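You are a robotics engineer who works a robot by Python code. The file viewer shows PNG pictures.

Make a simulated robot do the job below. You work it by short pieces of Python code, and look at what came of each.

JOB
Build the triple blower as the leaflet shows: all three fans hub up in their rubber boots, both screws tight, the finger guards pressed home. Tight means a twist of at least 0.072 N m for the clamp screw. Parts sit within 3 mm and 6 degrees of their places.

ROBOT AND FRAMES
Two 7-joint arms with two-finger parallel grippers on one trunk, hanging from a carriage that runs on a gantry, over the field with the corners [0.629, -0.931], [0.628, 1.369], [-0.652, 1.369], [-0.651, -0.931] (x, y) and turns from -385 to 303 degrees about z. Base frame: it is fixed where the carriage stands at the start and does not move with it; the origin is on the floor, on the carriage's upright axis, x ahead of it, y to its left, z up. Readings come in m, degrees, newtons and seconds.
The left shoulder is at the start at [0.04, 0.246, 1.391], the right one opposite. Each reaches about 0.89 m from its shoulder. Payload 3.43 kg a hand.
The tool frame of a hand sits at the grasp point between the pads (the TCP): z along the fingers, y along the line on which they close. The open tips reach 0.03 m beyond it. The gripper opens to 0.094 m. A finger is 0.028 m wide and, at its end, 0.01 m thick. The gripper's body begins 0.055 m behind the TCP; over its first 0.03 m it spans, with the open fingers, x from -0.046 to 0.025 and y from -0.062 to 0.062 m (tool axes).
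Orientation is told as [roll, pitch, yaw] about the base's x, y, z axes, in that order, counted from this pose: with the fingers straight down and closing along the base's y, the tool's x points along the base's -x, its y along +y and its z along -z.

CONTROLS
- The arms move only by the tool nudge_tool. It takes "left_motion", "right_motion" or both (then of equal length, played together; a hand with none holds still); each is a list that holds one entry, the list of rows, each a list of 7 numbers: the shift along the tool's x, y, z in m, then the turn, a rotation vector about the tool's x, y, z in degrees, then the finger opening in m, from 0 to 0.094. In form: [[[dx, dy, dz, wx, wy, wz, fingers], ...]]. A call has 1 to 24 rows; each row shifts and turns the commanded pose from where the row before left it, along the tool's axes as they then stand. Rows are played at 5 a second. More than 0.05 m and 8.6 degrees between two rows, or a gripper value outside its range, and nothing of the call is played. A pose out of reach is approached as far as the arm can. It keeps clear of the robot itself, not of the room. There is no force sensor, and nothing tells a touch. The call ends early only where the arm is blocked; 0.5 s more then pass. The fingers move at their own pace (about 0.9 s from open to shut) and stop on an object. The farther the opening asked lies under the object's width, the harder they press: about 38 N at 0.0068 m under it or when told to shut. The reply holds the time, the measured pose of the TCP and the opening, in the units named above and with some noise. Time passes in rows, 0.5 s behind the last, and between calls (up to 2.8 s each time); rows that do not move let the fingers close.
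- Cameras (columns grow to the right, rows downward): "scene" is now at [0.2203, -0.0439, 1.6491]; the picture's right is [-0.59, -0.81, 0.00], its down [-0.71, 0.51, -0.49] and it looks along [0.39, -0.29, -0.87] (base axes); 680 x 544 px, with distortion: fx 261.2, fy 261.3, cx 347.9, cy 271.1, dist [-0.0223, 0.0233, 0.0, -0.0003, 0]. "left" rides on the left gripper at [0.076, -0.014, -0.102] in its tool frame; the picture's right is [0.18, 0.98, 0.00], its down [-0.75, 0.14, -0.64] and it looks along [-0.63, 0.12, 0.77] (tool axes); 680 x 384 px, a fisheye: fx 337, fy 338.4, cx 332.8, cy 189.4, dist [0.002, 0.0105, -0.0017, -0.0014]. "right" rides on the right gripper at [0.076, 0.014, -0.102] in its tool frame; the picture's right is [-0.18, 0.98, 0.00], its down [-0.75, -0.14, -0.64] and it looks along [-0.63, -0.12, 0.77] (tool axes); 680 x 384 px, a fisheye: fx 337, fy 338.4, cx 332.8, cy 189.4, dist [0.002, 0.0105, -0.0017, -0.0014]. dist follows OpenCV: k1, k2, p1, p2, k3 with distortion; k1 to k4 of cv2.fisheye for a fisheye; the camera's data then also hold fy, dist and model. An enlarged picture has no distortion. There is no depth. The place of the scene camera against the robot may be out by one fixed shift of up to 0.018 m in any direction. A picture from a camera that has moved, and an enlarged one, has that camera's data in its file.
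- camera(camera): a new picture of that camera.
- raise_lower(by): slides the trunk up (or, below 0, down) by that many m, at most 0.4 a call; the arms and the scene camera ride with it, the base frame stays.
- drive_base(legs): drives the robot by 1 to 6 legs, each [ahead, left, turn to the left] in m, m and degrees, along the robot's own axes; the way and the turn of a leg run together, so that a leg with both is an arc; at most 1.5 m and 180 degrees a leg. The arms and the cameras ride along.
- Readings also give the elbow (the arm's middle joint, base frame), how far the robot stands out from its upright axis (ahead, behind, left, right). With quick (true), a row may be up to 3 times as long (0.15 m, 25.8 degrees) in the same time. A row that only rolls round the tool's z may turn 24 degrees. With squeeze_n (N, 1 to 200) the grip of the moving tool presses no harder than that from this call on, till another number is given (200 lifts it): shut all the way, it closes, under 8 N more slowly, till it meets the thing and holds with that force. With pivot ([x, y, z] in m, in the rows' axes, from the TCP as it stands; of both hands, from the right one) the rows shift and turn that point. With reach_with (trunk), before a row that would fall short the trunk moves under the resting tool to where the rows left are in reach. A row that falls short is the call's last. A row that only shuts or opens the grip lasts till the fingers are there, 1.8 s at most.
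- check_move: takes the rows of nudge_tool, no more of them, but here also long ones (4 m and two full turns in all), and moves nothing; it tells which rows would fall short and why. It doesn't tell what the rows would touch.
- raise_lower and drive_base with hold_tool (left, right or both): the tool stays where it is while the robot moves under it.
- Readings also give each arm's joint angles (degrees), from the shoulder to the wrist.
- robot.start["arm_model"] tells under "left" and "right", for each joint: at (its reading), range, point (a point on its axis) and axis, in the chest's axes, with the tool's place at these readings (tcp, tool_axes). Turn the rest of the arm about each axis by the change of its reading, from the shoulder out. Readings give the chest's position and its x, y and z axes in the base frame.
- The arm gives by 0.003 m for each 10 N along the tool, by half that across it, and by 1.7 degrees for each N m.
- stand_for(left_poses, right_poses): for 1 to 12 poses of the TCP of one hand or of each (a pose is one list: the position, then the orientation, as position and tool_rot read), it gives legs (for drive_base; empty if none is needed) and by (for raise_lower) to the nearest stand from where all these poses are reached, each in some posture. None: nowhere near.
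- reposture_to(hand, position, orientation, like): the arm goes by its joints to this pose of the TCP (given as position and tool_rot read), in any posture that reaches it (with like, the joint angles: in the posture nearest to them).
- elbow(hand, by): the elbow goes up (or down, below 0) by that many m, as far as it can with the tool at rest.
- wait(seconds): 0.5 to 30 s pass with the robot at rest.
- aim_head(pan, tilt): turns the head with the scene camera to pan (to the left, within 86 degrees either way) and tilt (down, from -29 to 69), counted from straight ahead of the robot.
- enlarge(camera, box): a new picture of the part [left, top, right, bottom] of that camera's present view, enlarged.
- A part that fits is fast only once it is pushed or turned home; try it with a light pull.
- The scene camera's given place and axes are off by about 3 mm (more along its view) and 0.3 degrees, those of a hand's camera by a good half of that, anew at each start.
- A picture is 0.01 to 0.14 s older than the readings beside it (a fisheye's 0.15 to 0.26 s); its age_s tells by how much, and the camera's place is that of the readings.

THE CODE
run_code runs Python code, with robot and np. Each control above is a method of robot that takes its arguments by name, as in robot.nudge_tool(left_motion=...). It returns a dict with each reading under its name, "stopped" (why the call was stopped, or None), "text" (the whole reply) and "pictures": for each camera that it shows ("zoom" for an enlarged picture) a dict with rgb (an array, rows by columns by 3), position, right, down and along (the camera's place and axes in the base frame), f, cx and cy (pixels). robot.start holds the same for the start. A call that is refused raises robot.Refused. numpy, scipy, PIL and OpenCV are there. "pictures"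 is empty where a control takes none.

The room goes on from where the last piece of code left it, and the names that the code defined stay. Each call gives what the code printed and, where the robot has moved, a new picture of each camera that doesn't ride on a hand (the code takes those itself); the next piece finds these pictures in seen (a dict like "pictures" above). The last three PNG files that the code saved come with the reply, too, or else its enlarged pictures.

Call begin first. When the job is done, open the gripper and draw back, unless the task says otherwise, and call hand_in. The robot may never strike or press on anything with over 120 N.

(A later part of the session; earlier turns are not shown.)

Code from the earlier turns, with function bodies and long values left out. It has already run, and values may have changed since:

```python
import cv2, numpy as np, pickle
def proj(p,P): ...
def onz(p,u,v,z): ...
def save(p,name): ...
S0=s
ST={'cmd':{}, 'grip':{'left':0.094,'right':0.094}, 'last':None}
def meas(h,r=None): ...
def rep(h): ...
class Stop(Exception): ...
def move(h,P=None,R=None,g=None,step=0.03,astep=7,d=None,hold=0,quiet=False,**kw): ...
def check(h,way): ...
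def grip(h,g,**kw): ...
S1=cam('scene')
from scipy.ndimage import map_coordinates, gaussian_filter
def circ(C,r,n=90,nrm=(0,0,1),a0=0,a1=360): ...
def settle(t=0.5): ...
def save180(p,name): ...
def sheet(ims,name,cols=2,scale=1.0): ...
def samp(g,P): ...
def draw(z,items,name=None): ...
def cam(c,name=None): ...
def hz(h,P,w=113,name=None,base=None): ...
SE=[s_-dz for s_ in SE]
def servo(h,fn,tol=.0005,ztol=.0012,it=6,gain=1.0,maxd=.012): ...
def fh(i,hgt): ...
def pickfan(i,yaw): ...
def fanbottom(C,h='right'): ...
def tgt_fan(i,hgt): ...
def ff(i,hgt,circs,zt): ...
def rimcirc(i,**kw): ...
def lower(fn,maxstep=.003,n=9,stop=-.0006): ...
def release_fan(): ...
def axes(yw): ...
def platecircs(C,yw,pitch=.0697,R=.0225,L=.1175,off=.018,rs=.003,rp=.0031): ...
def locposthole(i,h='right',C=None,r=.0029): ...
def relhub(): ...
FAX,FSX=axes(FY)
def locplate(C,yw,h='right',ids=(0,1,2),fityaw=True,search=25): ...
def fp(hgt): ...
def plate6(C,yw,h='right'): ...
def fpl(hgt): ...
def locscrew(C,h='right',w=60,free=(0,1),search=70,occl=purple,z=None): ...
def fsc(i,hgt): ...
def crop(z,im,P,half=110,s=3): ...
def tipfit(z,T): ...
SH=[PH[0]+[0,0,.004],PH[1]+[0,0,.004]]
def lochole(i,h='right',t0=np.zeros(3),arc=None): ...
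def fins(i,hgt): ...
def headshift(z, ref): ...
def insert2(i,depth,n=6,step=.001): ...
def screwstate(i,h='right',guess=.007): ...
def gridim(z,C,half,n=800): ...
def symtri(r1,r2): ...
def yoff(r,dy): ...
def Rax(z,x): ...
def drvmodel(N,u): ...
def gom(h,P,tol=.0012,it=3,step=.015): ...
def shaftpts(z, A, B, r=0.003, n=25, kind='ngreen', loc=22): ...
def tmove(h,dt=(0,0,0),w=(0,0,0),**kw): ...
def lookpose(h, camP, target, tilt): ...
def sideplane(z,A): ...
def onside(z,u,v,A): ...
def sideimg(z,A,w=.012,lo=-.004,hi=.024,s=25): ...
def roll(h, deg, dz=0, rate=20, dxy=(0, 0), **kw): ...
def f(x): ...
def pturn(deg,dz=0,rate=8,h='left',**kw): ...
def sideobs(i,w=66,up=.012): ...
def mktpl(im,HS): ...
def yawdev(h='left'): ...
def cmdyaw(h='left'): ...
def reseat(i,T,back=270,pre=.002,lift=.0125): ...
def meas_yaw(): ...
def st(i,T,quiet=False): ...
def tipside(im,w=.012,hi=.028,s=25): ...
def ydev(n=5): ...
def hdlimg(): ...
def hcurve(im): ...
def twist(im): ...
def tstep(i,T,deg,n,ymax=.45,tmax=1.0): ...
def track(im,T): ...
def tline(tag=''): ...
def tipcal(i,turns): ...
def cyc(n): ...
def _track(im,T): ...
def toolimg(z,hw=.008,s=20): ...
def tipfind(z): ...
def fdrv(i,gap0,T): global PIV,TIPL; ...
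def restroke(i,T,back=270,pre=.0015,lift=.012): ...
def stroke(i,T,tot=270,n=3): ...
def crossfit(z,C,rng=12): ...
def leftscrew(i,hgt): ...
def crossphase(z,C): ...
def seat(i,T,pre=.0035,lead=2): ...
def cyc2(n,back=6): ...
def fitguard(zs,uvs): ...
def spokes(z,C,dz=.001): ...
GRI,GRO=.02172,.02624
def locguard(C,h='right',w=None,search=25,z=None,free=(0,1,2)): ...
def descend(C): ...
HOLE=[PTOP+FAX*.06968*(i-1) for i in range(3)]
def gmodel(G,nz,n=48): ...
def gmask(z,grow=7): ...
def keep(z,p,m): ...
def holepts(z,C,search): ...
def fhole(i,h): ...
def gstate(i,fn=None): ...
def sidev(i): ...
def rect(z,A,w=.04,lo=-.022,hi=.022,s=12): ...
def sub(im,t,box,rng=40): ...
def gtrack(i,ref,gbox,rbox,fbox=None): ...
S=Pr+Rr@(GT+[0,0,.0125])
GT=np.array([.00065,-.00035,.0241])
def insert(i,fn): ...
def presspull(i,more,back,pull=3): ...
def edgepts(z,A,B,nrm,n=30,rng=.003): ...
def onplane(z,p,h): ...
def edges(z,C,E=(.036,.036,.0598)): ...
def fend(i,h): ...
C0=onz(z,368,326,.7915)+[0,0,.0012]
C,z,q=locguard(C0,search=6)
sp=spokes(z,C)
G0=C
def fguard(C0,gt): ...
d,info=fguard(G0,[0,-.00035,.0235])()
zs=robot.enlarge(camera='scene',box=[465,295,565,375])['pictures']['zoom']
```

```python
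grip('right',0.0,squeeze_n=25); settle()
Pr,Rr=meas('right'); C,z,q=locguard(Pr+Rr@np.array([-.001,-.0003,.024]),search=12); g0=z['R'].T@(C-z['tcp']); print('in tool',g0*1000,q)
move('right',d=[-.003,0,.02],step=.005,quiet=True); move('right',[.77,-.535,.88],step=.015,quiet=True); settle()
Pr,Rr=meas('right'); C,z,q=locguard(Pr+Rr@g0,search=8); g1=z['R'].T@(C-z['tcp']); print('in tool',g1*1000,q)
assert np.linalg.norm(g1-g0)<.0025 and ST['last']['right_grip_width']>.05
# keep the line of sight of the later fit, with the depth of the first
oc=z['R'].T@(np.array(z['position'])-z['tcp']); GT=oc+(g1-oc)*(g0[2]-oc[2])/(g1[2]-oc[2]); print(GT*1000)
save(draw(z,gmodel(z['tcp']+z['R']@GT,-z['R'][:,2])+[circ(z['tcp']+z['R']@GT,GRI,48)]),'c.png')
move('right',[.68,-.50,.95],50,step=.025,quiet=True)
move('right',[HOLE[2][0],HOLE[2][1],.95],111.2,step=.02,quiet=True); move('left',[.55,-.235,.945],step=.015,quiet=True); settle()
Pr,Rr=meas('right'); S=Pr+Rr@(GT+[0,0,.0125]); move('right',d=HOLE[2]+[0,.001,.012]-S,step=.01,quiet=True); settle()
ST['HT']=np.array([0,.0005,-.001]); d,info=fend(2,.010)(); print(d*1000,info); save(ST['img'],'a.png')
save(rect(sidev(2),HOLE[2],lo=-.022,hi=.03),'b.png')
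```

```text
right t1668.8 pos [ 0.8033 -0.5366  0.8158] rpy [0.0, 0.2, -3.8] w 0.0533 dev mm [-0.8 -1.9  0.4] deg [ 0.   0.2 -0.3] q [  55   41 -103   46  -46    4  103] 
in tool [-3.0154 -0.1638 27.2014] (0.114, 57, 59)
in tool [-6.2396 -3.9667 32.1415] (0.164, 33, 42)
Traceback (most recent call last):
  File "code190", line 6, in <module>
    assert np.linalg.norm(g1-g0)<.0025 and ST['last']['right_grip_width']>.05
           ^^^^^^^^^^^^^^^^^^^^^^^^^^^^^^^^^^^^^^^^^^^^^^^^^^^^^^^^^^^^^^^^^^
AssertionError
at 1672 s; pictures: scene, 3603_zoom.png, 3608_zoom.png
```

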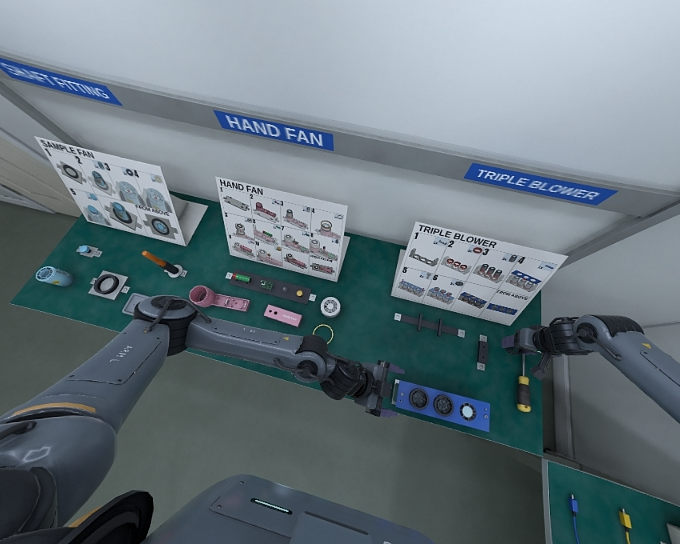

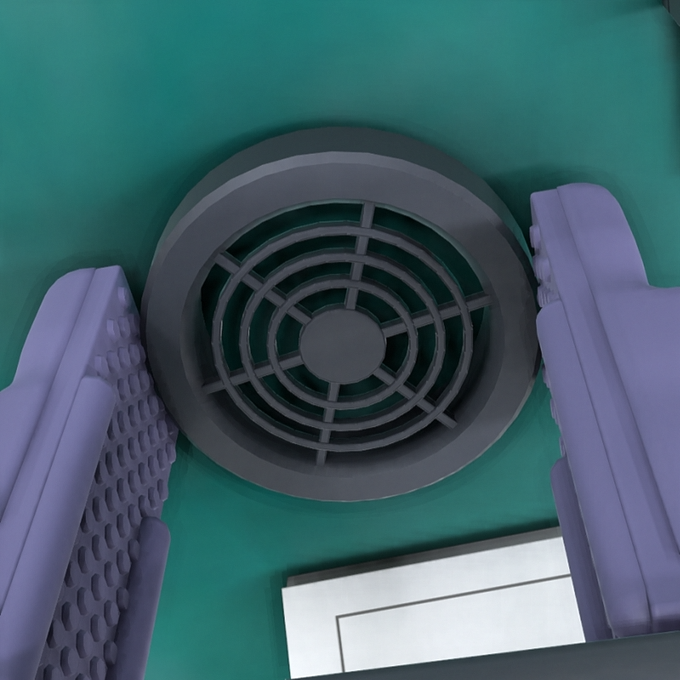

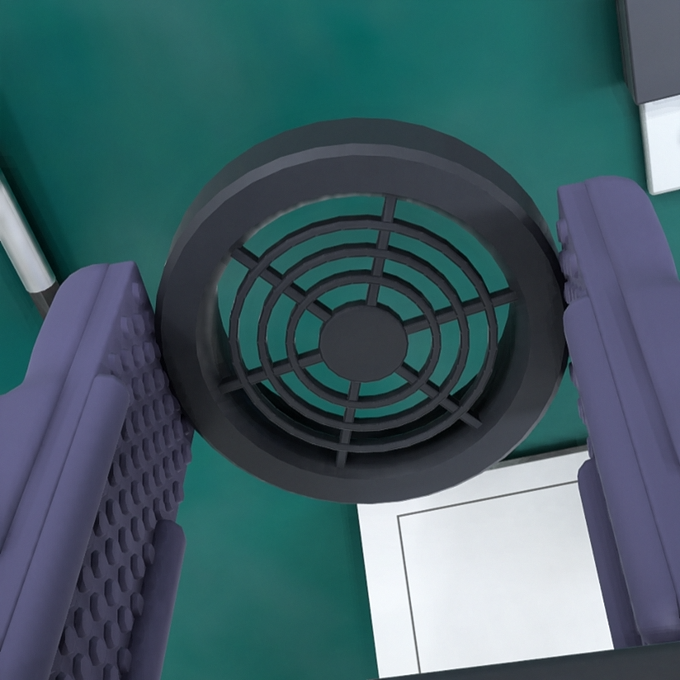

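```python
Pr,Rr=meas('right'); GT=np.array([-.0011,-.00035,.0238]); z=hz('right',Pr+Rr@GT,185)
gg=gaussian_filter(z['rgb'][...,1].astype(float),1.0)
def outl(GT):
    out=[]
    for dz,r_,a0,a1 in ((.0085,.0271,-50,50),(.0009,.0271,130,230)):
        for a in np.radians(np.arange(a0,a1,4.)):
            u=np.array([np.cos(a),np.sin(a),0]); s=np.linspace(-.002,.002,81); uv=proj(z,z['tcp']+((GT+[0,0,dz]+u*r_)+s[:,None]*u)@z['R'].T); v=samp(gg,uv); dv=np.gradient(v); k=dv.argmax()
            out.append((np.degrees(a),s[k]*1000,dv[k]))
    return np.array(out)
o=outl(GT); m=o[:,2]>1; A=np.c_[np.cos(np.radians(o[m,0])),np.sin(np.radians(o[m,0])),np.ones(m.sum())]; s=np.linalg.lstsq(A,o[m,1],rcond=None)[0]; print(s,np.std(A@s-o[m,1]),m.sum())
GT=GT+[s[0]/1000,s[1]/1000,0]; print(GT*1000)
G=z['tcp']+z['R']@GT; save(draw(z,gmodel(G,-z['R'][:,2])[:2]+[circ(G,GRI,48),circ(G-[0,0,.0013],.0058,24)]),'c.png')
```

```text
[ 0.3042  0.4081 -0.015 ] 0.47907584137068493 50
[-0.7958  0.0581 23.8   ]
at 1672 s; pictures: c.png
```

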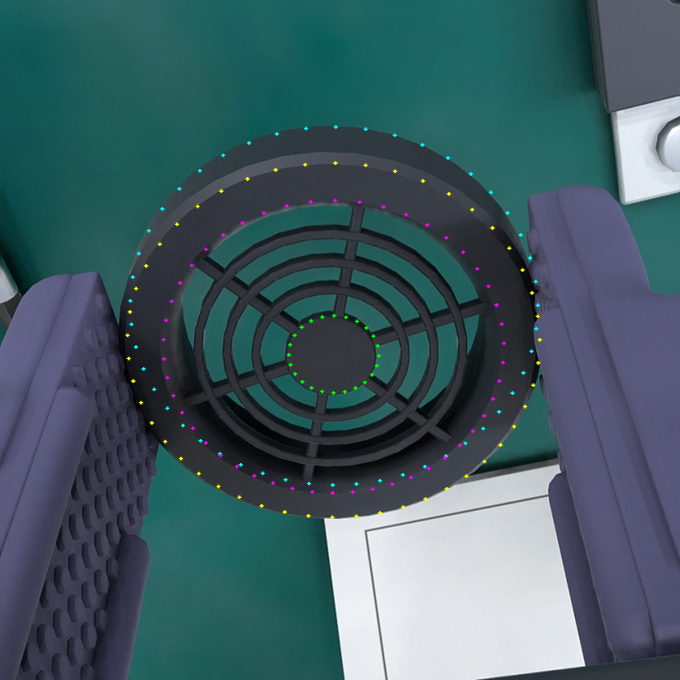

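```python
GT=np.array([-.0008,-.00033,.0238])
move('right',[.68,-.50,.95],50,step=.025,quiet=True)
move('right',[HOLE[2][0],HOLE[2][1],.95],111.2,step=.02,quiet=True); move('left',[.55,-.235,.945],step=.015,quiet=True); settle()
Pr,Rr=meas('right'); S=Pr+Rr@(GT+[0,0,.0125]); move('right',d=HOLE[2]+[0,.001,.012]-S,step=.01,quiet=True); settle()
ST['HT']=np.array([0,.0005,-.001]); d,info=fend(2,.010)(); print(d*1000,info); save(ST['img'],'a.png')
save(rect(sidev(2),HOLE[2],lo=-.022,hi=.03),'b.png')
```

```text
[ 0.3128 -0.0171 -2.8833] ('T', array([-0.21, -0.03,  0.35]), np.float64(0.001), [30, 30, 17])
at 1680 s; pictures: scene, a.png, b.png
```

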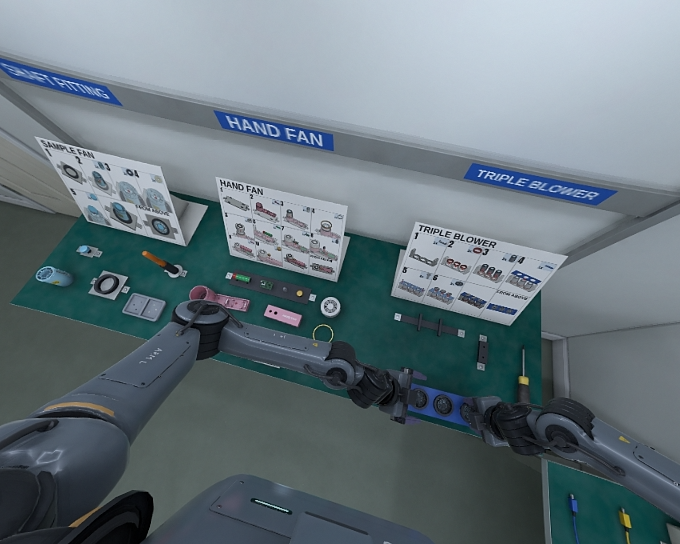

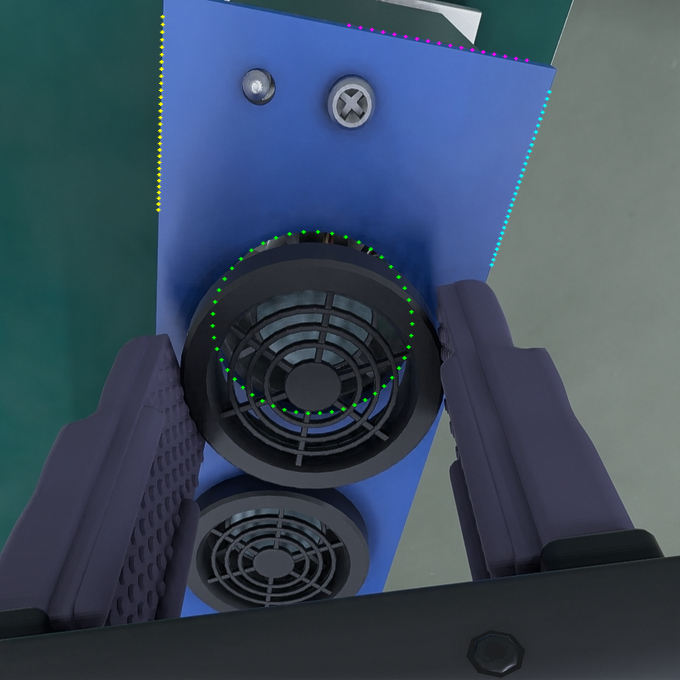

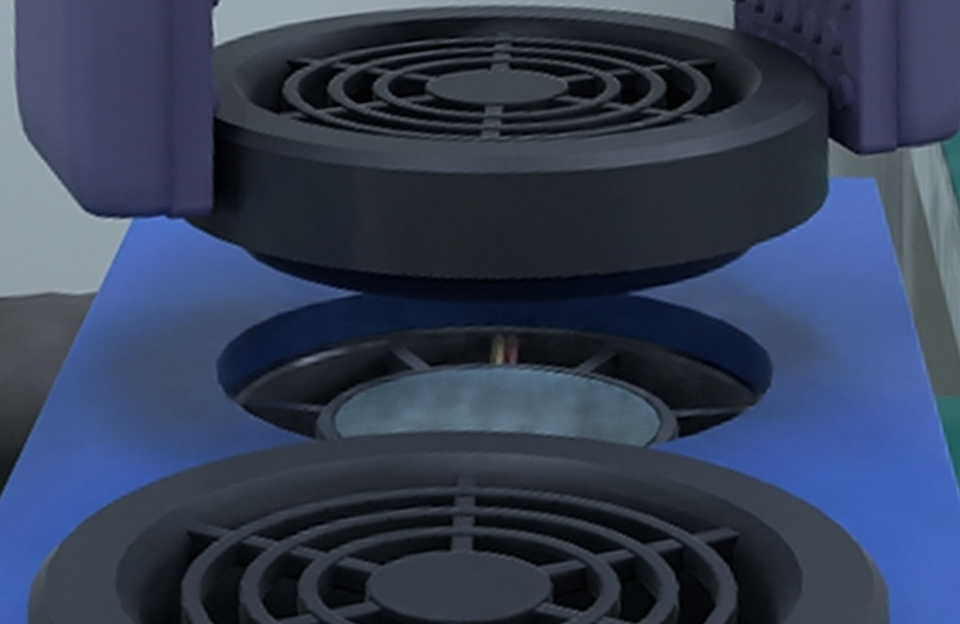

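```python
servo('right',fend(2,.006),tol=.0008,ztol=.002,gain=.8,it=3)
servo('right',fend(2,.0015),tol=.0006,ztol=.001,gain=.7,it=5)
d=gstate(2,fend(2,0)); ims=[rect(sidev(2),HOLE[2])]; last=d[2]; still=0
for k in range(7):
    move('right',d=[np.clip(d[0]*.5,-.0005,.0005),np.clip(d[1]*.5,-.0005,.0005),-.0015],step=.0015,quiet=True); settle(); d=gstate(2,fend(2,0)); ims.append(rect(sidev(2),HOLE[2]))
    still=still+1 if d[2]-last<.0005 else 0; last=d[2]
    if still>=2: break
sheet([ims[0]]+ims[-3:],'a.png',2,.85)
```

```text
servo 0 [ 0.16  0.   -7.04] ('T', array([-0.25, -0.12,  0.29]), np.float64(0.0), [30, 30, 17])
  servo 1 [ 0.11 -0.13 -2.  ] ('T', array([-0.06,  0.35, -0.22]), np.float64(0.003), [30, 30, 19])
  servo 0 [ 0.2  -0.04 -6.52] ('T', array([ 0.03,  0.34, -0.34]), np.float64(0.002), [30, 30, 19])
  servo 1 [ 1.27  0.28 -2.43] ('T', array([-0.29,  0.29, -1.74]), np.float64(0.0), [30, 30, 20])
  servo 2 [-0.17 -0.89 -0.78] ('T', array([-0.75,  0.24, -0.48]), np.float64(0.008), [30, 30, 19])
  servo 3 [-0.16 -0.88 -0.82] ('T', array([-0.84,  0.24, -0.53]), np.float64(0.008), [30, 30, 19])
  servo 4 [-0.48 -0.02  0.32] ('T', array([0.77, 2.06, 0.04]), np.float64(0.002), [30, 30, 22])
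depth -1.17 off [-0.48 -0.02] dev [-0.2 -0.4  2.9] rpy [0.3, 0.0, 111.2] w 0.0533 ('T', array([0.77, 2.06, 0.04]), np.float64(0.0), [30, 30, 22])
depth -1.06 off [-1.4  -0.26] dev [ 0.2 -0.4  4.2] rpy [0.2, -0.1, 111.2] w 0.0533 ('T', array([-0.  ,  1.84, -0.04]), np.float64(0.002), [30, 30, 22])
depth 2.08 off [-0.37  0.43] dev [ 0.4 -1.   2.1] rpy [0.4, 0.0, 111.2] w 0.0533 ('T', array([-0.13,  0.81,  0.17]), np.float64(0.006), [30, 30, 24])
depth 2.74 off [-0.1   0.82] dev [-1.7 -1.9  2.5] rpy [0.5, 0.4, 111.0] w 0.0533 ('T', array([-0.69,  0.86, -0.63]), np.float64(0.003), [30, 30, 25])
depth 2.76 off [-0.09  0.8 ] dev [-1.6 -2.3  3.9] rpy [0.4, 0.4, 111.0] w 0.0531 ('T', array([-0.68,  0.85, -0.67]), np.float64(0.002), [30, 30, 24])
depth 2.78 off [-0.09  0.78] dev [-1.6 -2.7  5.4] rpy [0.4, 0.4, 111.0] w 0.0531 ('T', array([-0.05,  1.35,  0.2 ]), np.float64(0.006), [30, 30, 25])
at 1691 s; pictures: scene, a.png
```

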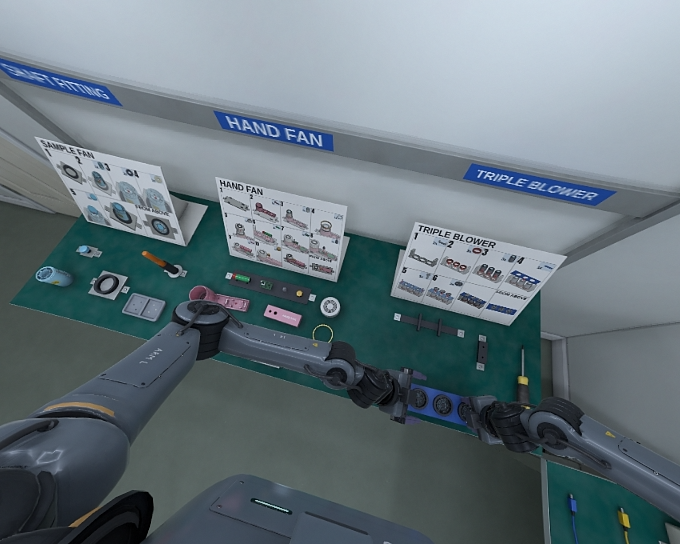

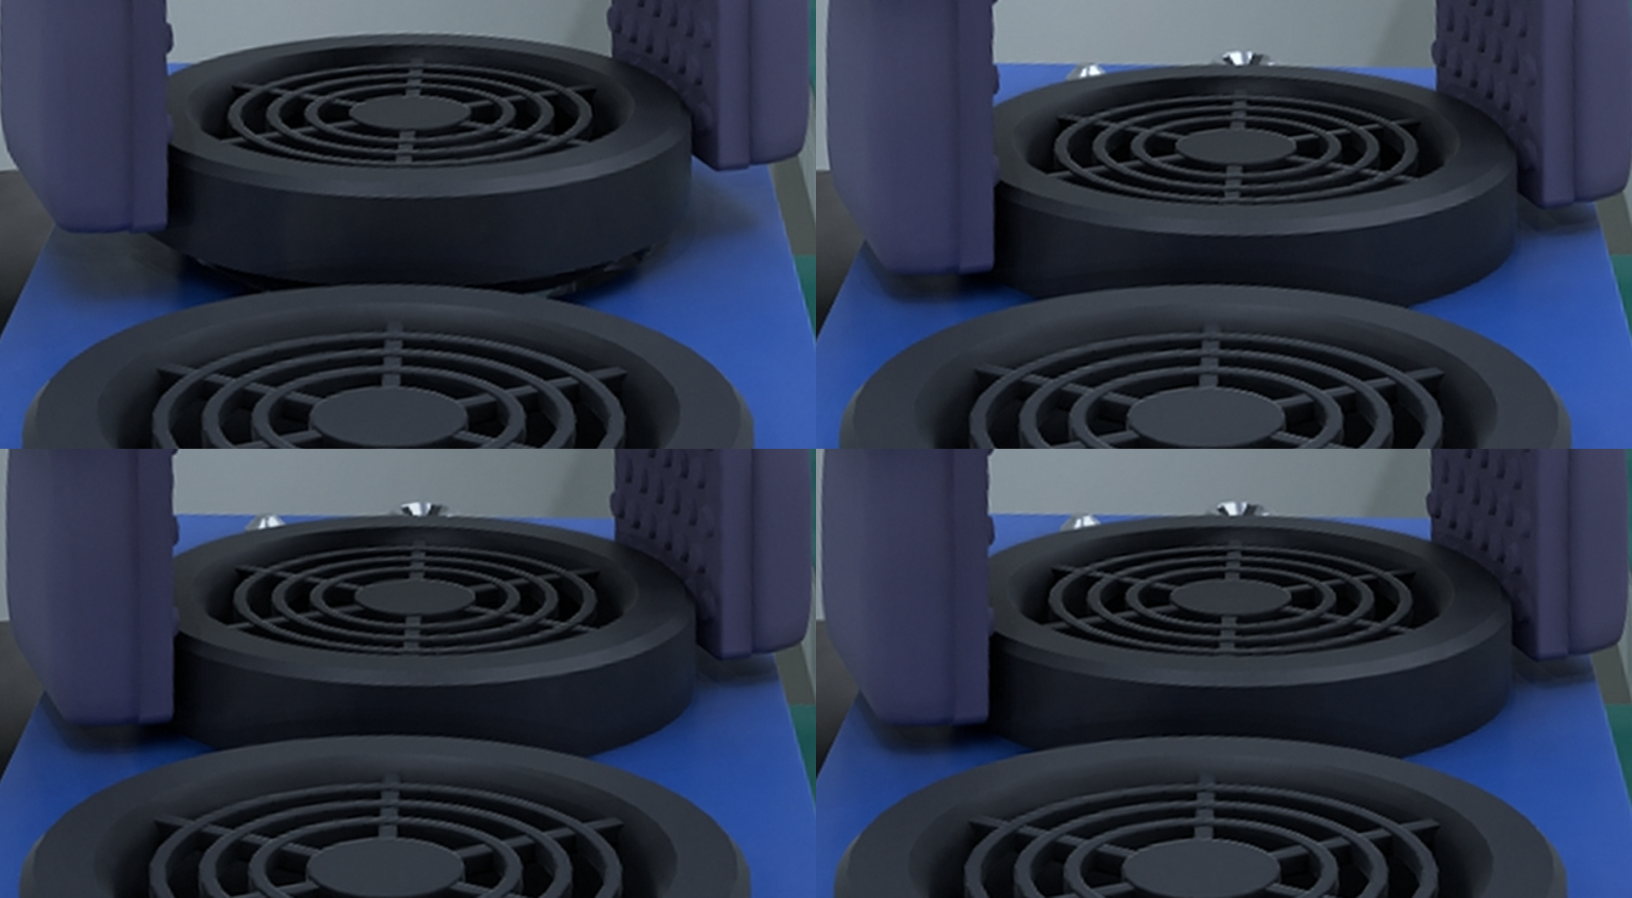

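```python
move('right',d=[-.0005,-.0015,0],quiet=True); settle()
SREF=rect(sidev(2),HOLE[2]); GB=(330,115,660,215); RB=(180,380,760,490); FB=(110,240,215,330)
presspull(2,.0045,.0075)
```

```text
guard sank -0.00 mm (side 0.01)  finger sank -0.04  match 0.98 0.99  devz 7.6 w 0.0528
guard sank -0.00 mm (side -0.01)  finger sank -0.01  match 0.96 0.98  devz 9.7 w 0.0528
guard sank -0.04 mm (side -0.09)  finger sank -0.08  match 0.99 0.99  devz 2.3 w 0.0528
pull
guard sank 0.02 mm (side -0.02)  finger sank -0.02  match 0.98 0.97  devz 1.1 w 0.0534
guard sank 0.12 mm (side 0.29)  finger sank -1.38  match 0.97 0.97  devz 0.3 w 0.0536
guard sank 0.03 mm (side 0.34)  finger sank -2.25  match 0.97 0.98  devz 0.5 w 0.0536
at 1702 s; pictures: scene, a.png
```

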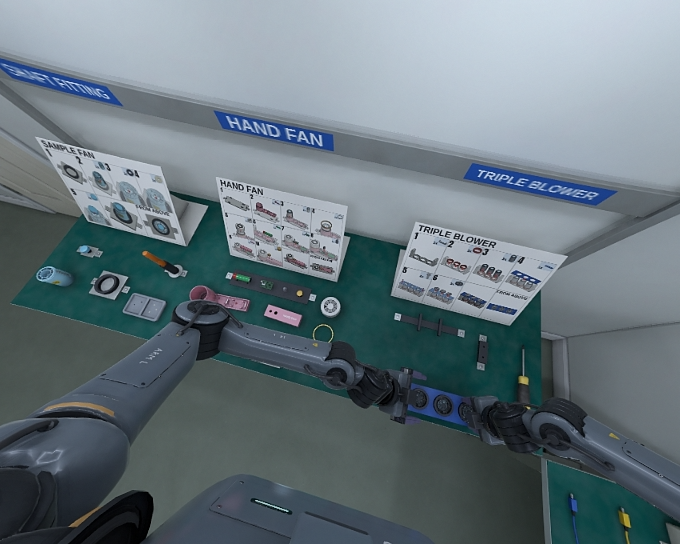

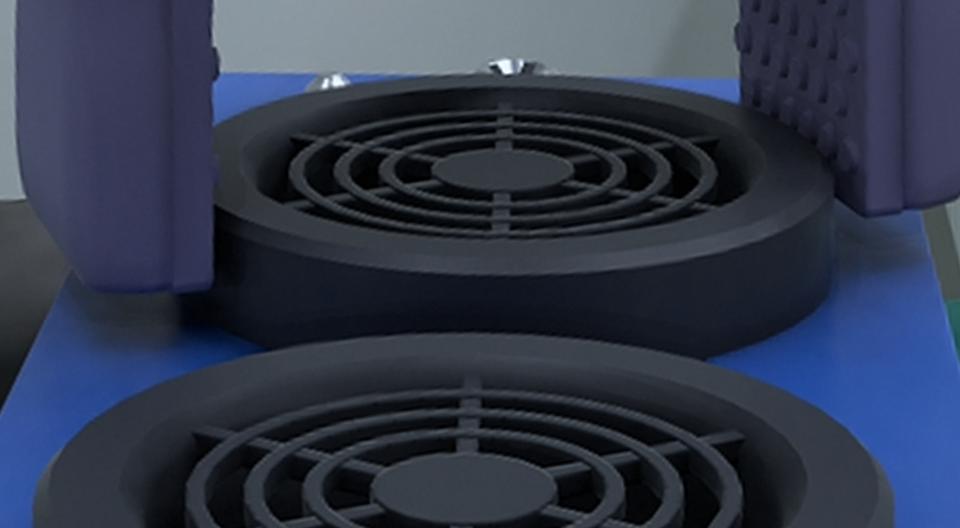

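```python
grip('right',.07,squeeze_n=25,quiet=True); settle()
move('right',d=[0,0,.02],step=.005,quiet=True)
move('left',[.55,-.10,.99],step=.02,quiet=True); move('left',[.58,.05,1.03],[0,-25,-60],quiet=True); move('left',[.615,.28,1.03],-10,quiet=True)
move('right',[.548,-.33,.975],91.2,g=.094,step=.02); settle()
z=hz('right',HOLE[1],300); save(z,'a.png')
for i in range(3):
    C,zz,q=locguard(HOLE[i]+[0,.001,.009],search=15); print(i,np.round((C-HOLE[i])*1000,2),q,spokes(zz,C))
def ortop(z,C,s=5):
    u=np.arange(-.145,.145,1e-3/s); v=np.arange(.05,-.05,-1e-3/s); V,U=np.meshgrid(v,u,indexing='ij'); P=C+U[...,None]*FAX+V[...,None]*FSX
    uv=proj(z,P.reshape(-1,3)).reshape(*U.shape,2).astype(np.float32); return cv2.remap(z['rgb'],uv[...,0],uv[...,1],cv2.INTER_CUBIC)
save(ortop(z,HOLE[1]+[0,0,.008]),'b.png')
```

```text
right t1711.4 pos [ 0.5485 -0.3305  0.9761] rpy [0.0, 0.1, 91.4] w 0.0937 dev mm [ 0.5 -0.5  1.1] deg [-0.1 -0.   0.2] q [  63   61 -112  133  -62  -39   63] 
0 [ 0.47  0.44 10.33] (0.07, 159, 165) (np.float64(32.1), np.int64(31), np.float64(13.2))
1 [-0.59  0.73 10.23] (0.043, 180, 180) (np.float64(28.3), np.int64(31), np.float64(4.5))
Traceback (most recent call last):
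  File "code195", line 8, in <module>
    C,zz,q=locguard(HOLE[i]+[0,.001,.009],search=15); print(i,np.round((C-HOLE[i])*1000,2),q,spokes(zz,C))
           ~~~~~~~~^^^^^^^^^^^^^^^^^^^^^^^^^^^^^^^^^
  File "code167", line 7, in locguard
    a=snap(z,C,GRI,1,'r',search=search,loc=5,ming=3,scales=(.98,1,1.02),occl=purple2); t=fitT([(z,a,C,GRI)])[0]; C=C+t
                                                                                         ~~~~^^^^^^^^^^^^^^^
ValueError: need at least one array to concatenate
at 1712 s; pictures: scene, a.png
```

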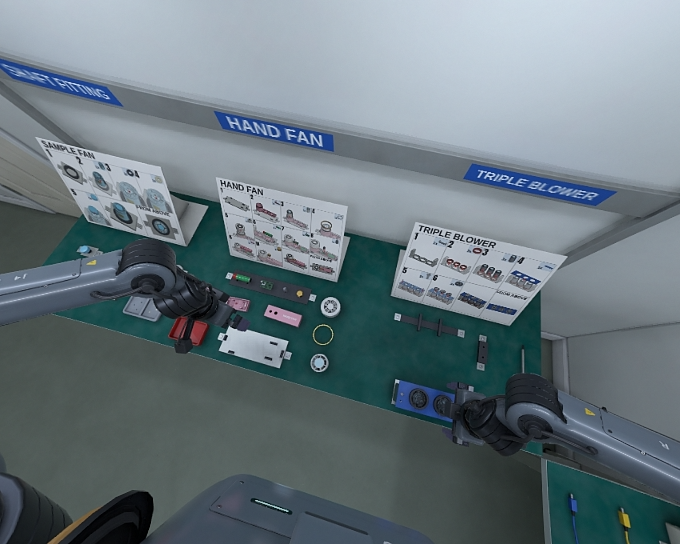

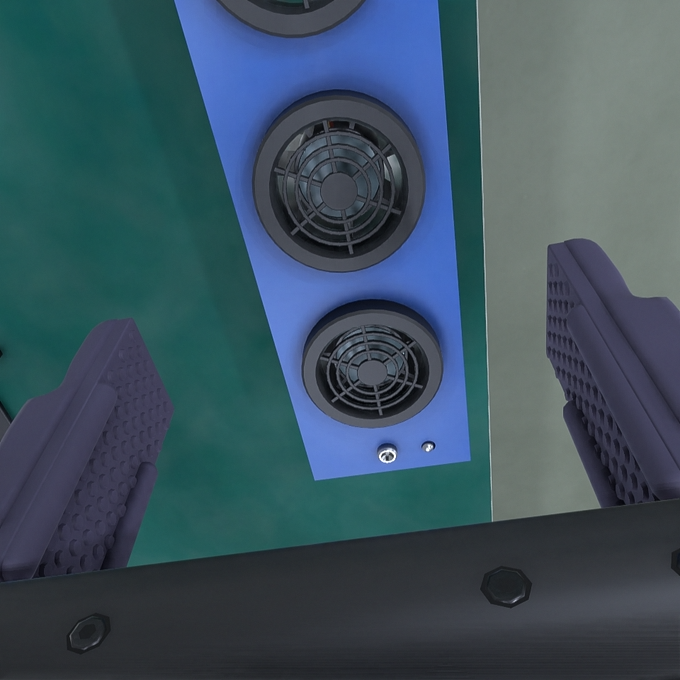

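```python
move('right',[.55,-.41,.975],step=.02,quiet=True); settle()
for i in (1,2):
    C,zz,q=locguard(HOLE[i]+[0,.001,.009],search=15); print(i,np.round((C-HOLE[i])*1000,2),q,spokes(zz,C))
z=hz('right',(HOLE[1]+HOLE[2])/2,300); save(z,'a.png')
check('right',[([.45,-.46,.98],[0,-25,55]),([.42,-.45,.89],[0,-52,30])])
```

```text
1 [-0.66  0.42  9.75] (0.089, 166, 168) (np.float64(31.8), np.int64(32), np.float64(18.6))
2 [-1.15  0.52  9.94] (0.042, 169, 169) (np.float64(33.9), np.int64(32), np.float64(5.4))
every row is in reach
at 1714 s; pictures: scene, a.png
```

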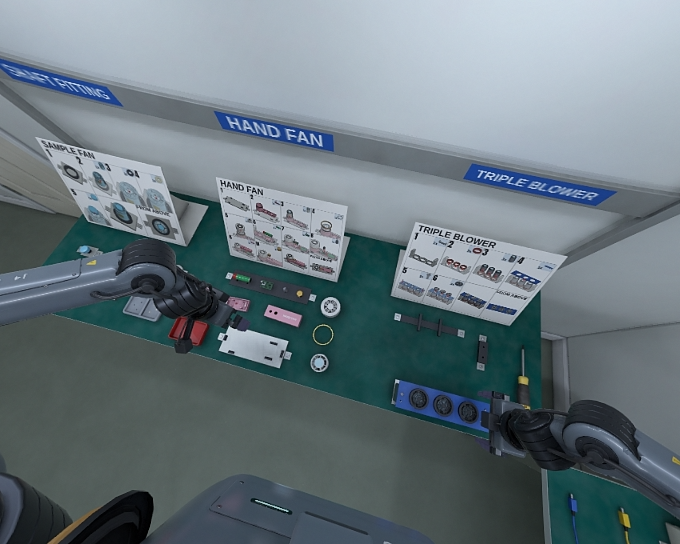

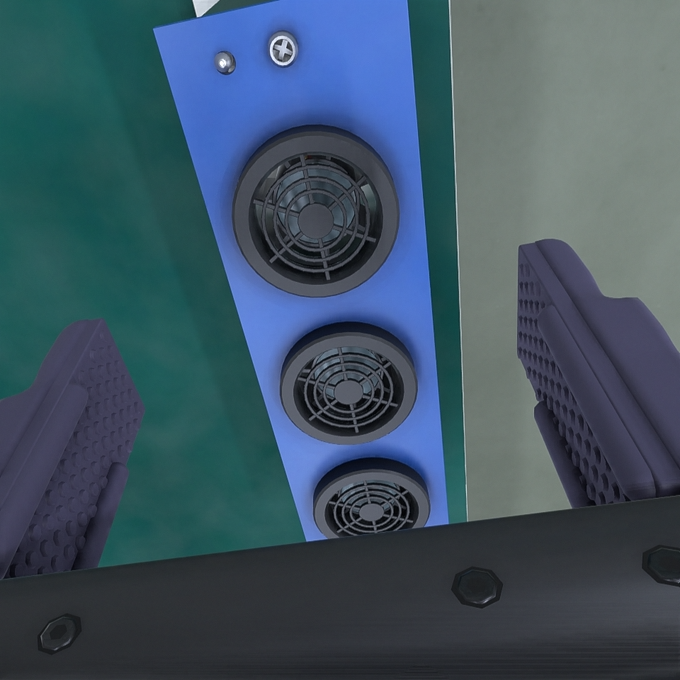

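```python
move('right',[.45,-.46,.98],[0,-25,55],step=.02,quiet=True); move('right',[.42,-.45,.89],[0,-52,30],step=.015,astep=6); settle()
p=cam('right'); save180(p,'a.png')
z=hz('right',HOLE[1]+[0,-.01,-.03],250); save180(z,'b.png')
ims=[hz('right',HOLE[i]+[-.01,0,0],95 if i else 75)['rgb'][::-1,::-1][170:510] for i in range(3)]; sheet(ims,'c.png',2,1.2)
```

```text
right t1717.6 pos [ 0.4218 -0.4486  0.8923] rpy [0.2, -51.8, 29.5] w 0.0937 dev mm [1.8 1.4 2.3] deg [ 0.   0.2 -0.3] q [   8   69 -126   95   72    5   52]
at 1718 s; pictures: scene, a.png, b.png, c.png
```

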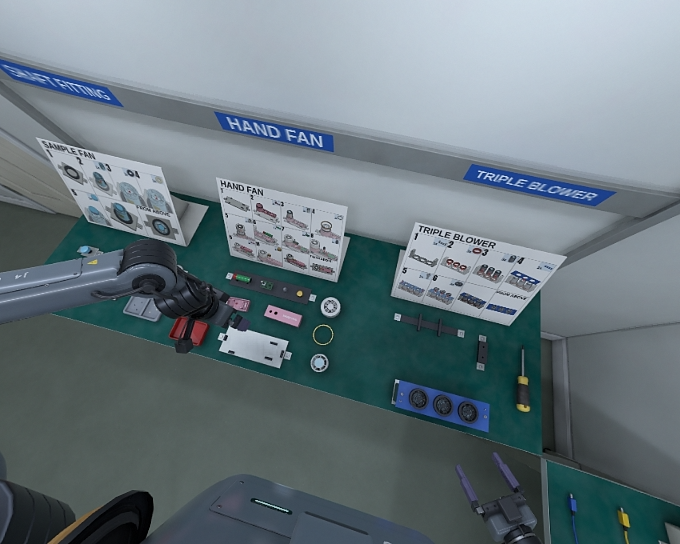

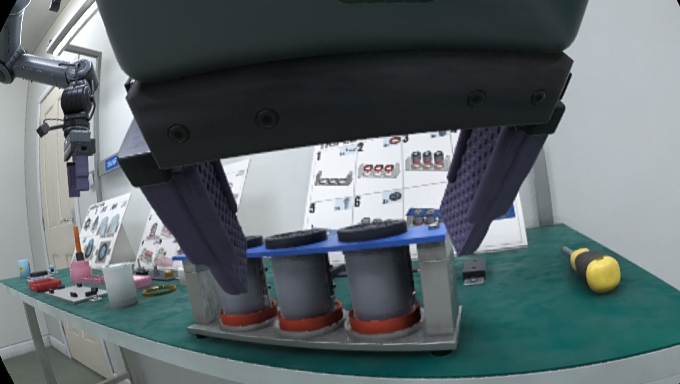

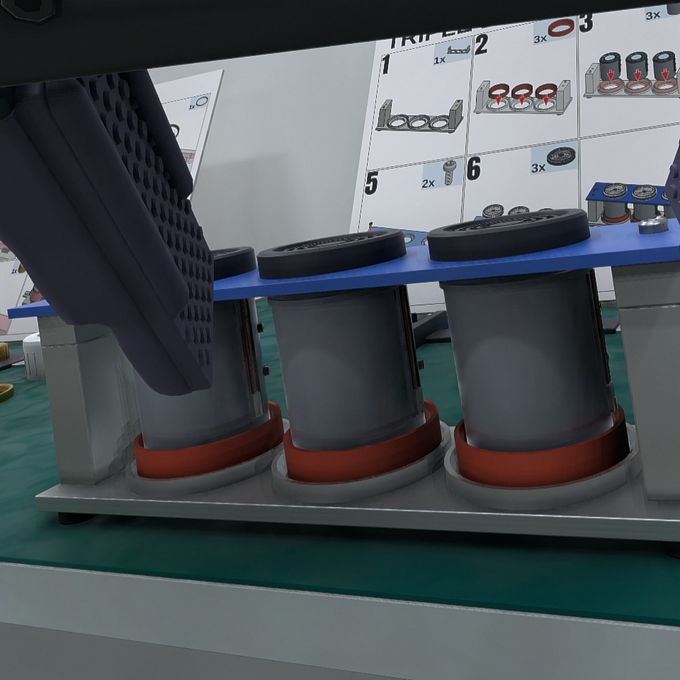

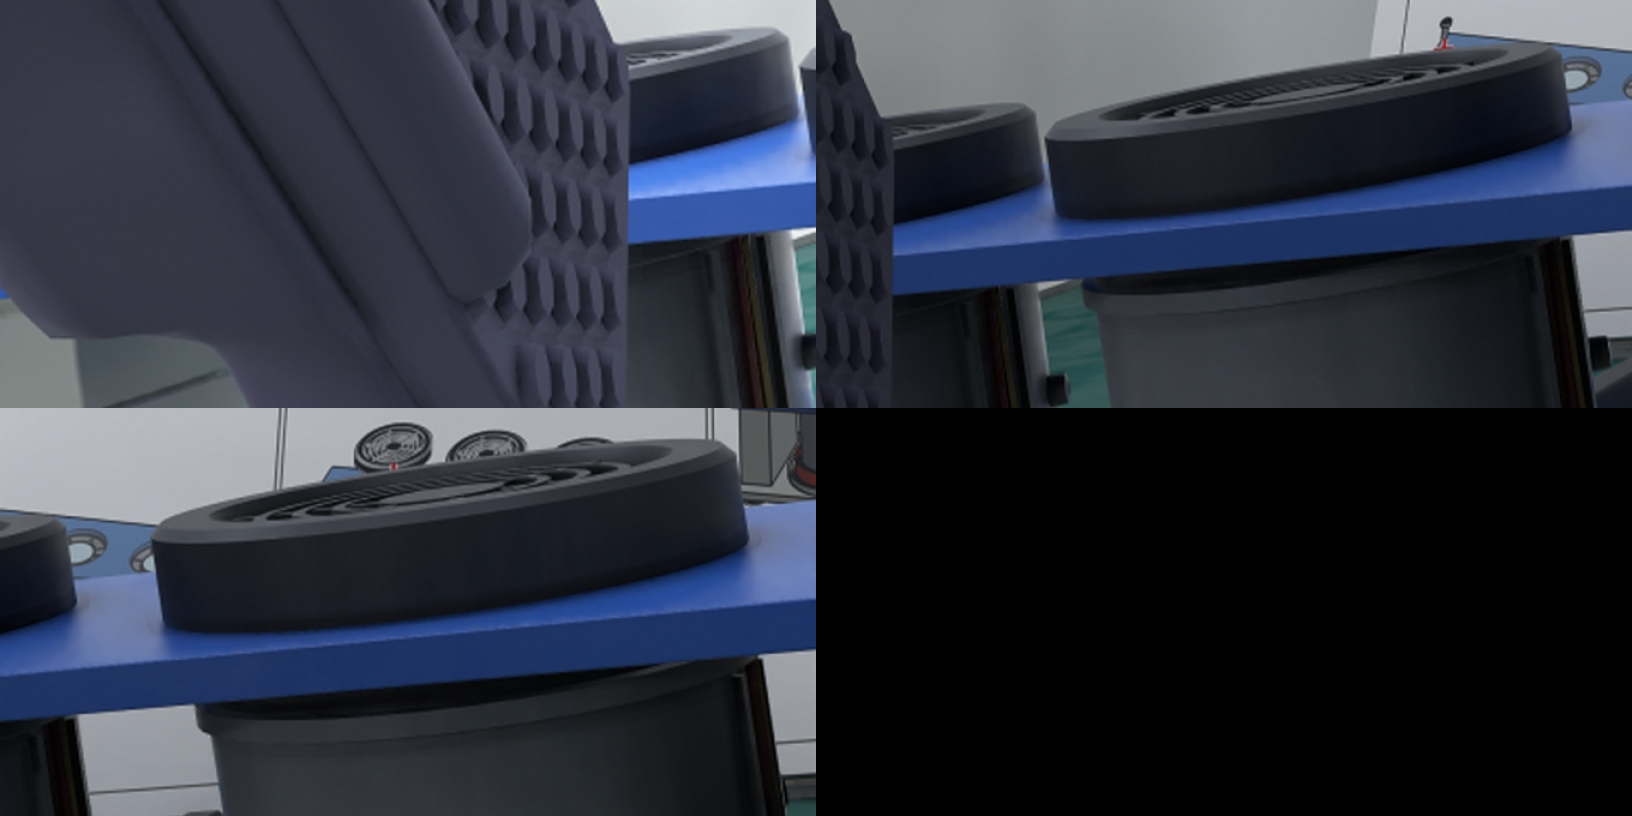

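```python
check('right',[([.415,-.385,.858],[0,-52,28])])
move('right',[.415,-.385,.858],[0,-52,28],step=.012); settle()
z=hz('right',HOLE[1]+[0,.0,-.03],290); save180(z,'a.png')
ims=[hz('right',P_,w_)['rgb'][::-1,::-1][140:540] for P_,w_ in ((HOLE[0]+[-.01,0,0],85),(SH[0]+[-.015,0,-.004],62),(SH[1]+[-.015,0,-.004],80),(SE[1]+[-.02,0,.01],200))]; sheet(ims,'b.png',2,1.2)
```

```text
every row is in reach
right t1719.9 pos [ 0.4147 -0.3861  0.8593] rpy [0.0, -51.8, 27.8] w 0.0937 dev mm [-0.3 -1.1  1.3] deg [-0.1  0.2 -0.2] q [  -2   60 -114   93   70    0   47]
at 1720 s; pictures: scene, a.png, b.png
```

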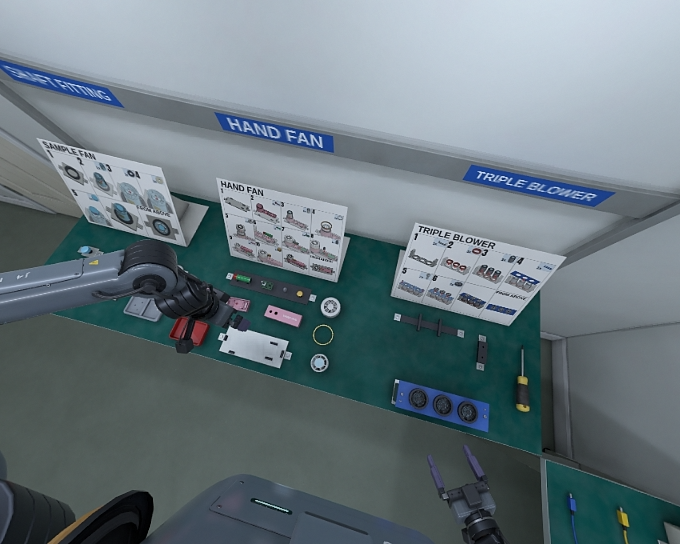

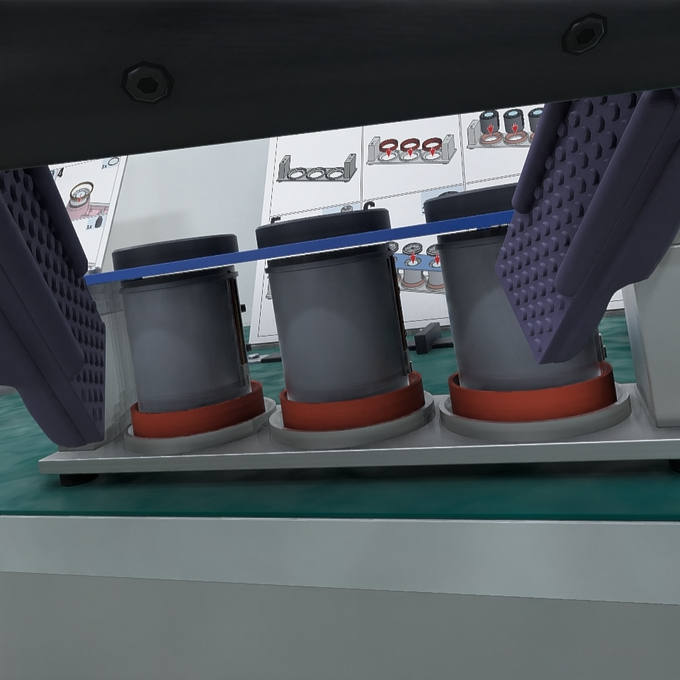

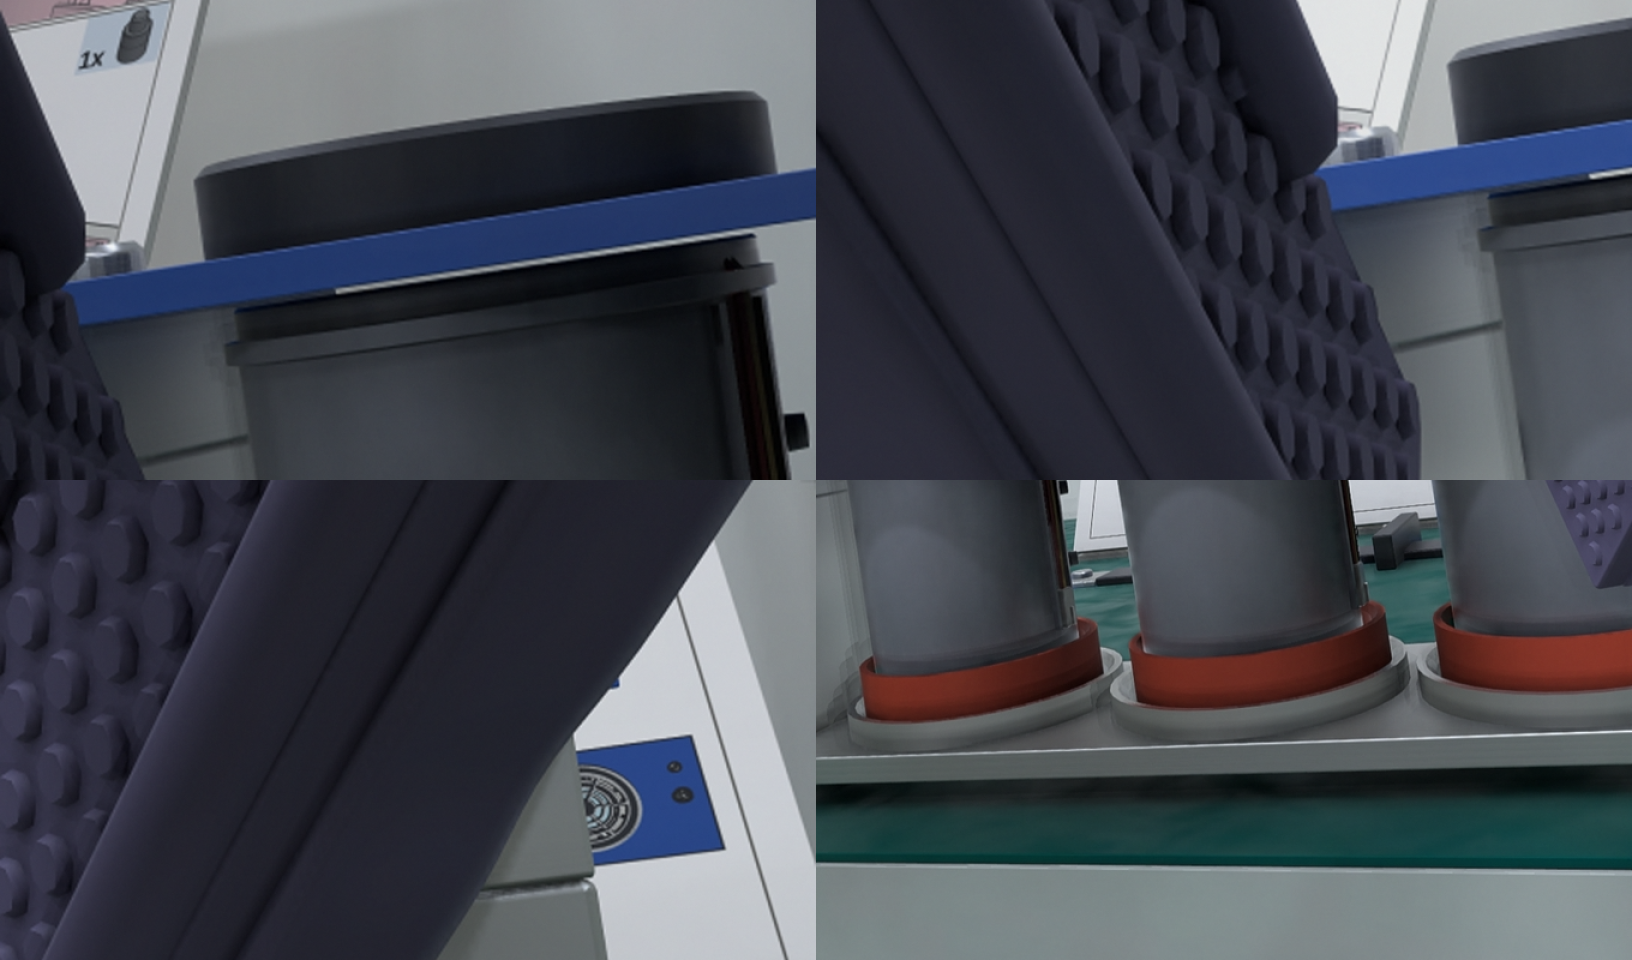

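```python
move('right',[.41,-.44,.90],step=.015,quiet=True); move('right',[.44,-.50,.99],[0,-25,55],step=.02,quiet=True); move('right',[.46,-.60,1.04],85,step=.02)
move('left',[.50,.42,1.04],-10,step=.02); settle()
Sn=cam('scene')
def ort(p,x0=.46,x1=.88,y0=-.70,y1=.50,s=1350,h=.785):
    X,Y=np.meshgrid(np.arange(x1,x0,-1/s),np.arange(y1,y0,-1/s),indexing='ij'); P=np.stack([X,Y,np.full_like(X,h)],-1)
    uv=proj(p,P.reshape(-1,3)).reshape(*X.shape,2).astype(np.float32); return cv2.remap(p['rgb'],uv[...,0],uv[...,1],cv2.INTER_CUBIC)
for n in ('S','S1','S2'): print(n,globals()[n]['position'],globals()[n]['rgb'].shape)
sheet([ort(S0),ort(Sn)],'a.png',1,1)
```

```text
right t1725.0 pos [ 0.4595 -0.6015  1.0427] rpy [0.3, -0.2, 84.8] w 0.0937 dev mm [-0.5 -1.5  2.7] deg [ 0.2  0.3 -0.2] q [ 14 118 -78 128 -25  -7  14] 
left t1727.6 pos [0.4982 0.4202 1.0398] rpy [-0.1, -0.1, -10.0] w 0.0935 dev mm [-1.8  0.2 -0.2] deg [-0.1 -0.1 -0. ] q [ 51 111 -95 130 -48 -14  93] 
Traceback (most recent call last):
  File "code199", line 8, in <module>
    for n in ('S','S1','S2'): print(n,globals()[n]['position'],globals()[n]['rgb'].shape)
                                      ~~~~~~~~~~~~^^^^^^^^^^^^
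IndexError: only integers, slices (`:`), ellipsis (`...`), numpy.newaxis (`None`) and integer or boolean arrays are valid indices
at 1728 s; pictures: scene
```

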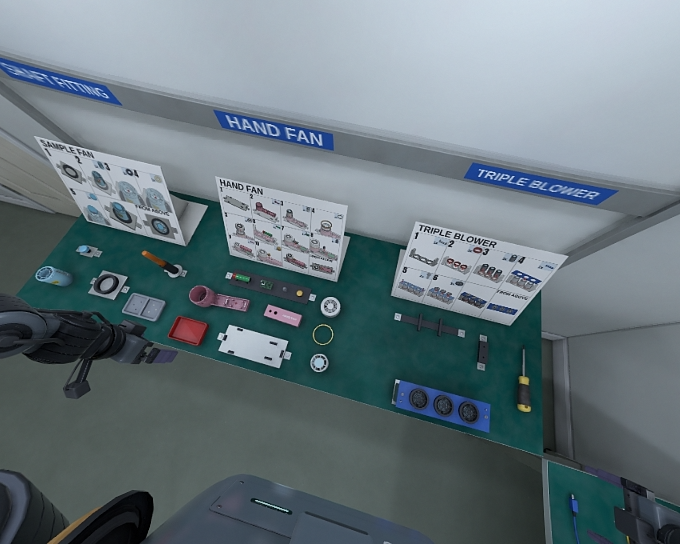

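```python
for n in ('S0','S1','S2'): print(n,globals()[n]['position'],globals()[n]['rgb'].shape)
sheet([ort(S0,s=1100),ort(S1,s=1100),ort(Sn,s=1100)],'a.png',1,1)
z=robot.enlarge(camera='scene',box=[380,300,560,444])['pictures']['zoom']; save(z,'b.png')
```

```text
S0 [ 0.2203 -0.0439  1.6491] (544, 680, 3)
S1 [ 0.5339 -0.1156  1.6921] (544, 680, 3)
S2 [ 0.5339 -0.1156  1.6873] (544, 680, 3)
at 1728 s; pictures: a.png, b.png
```

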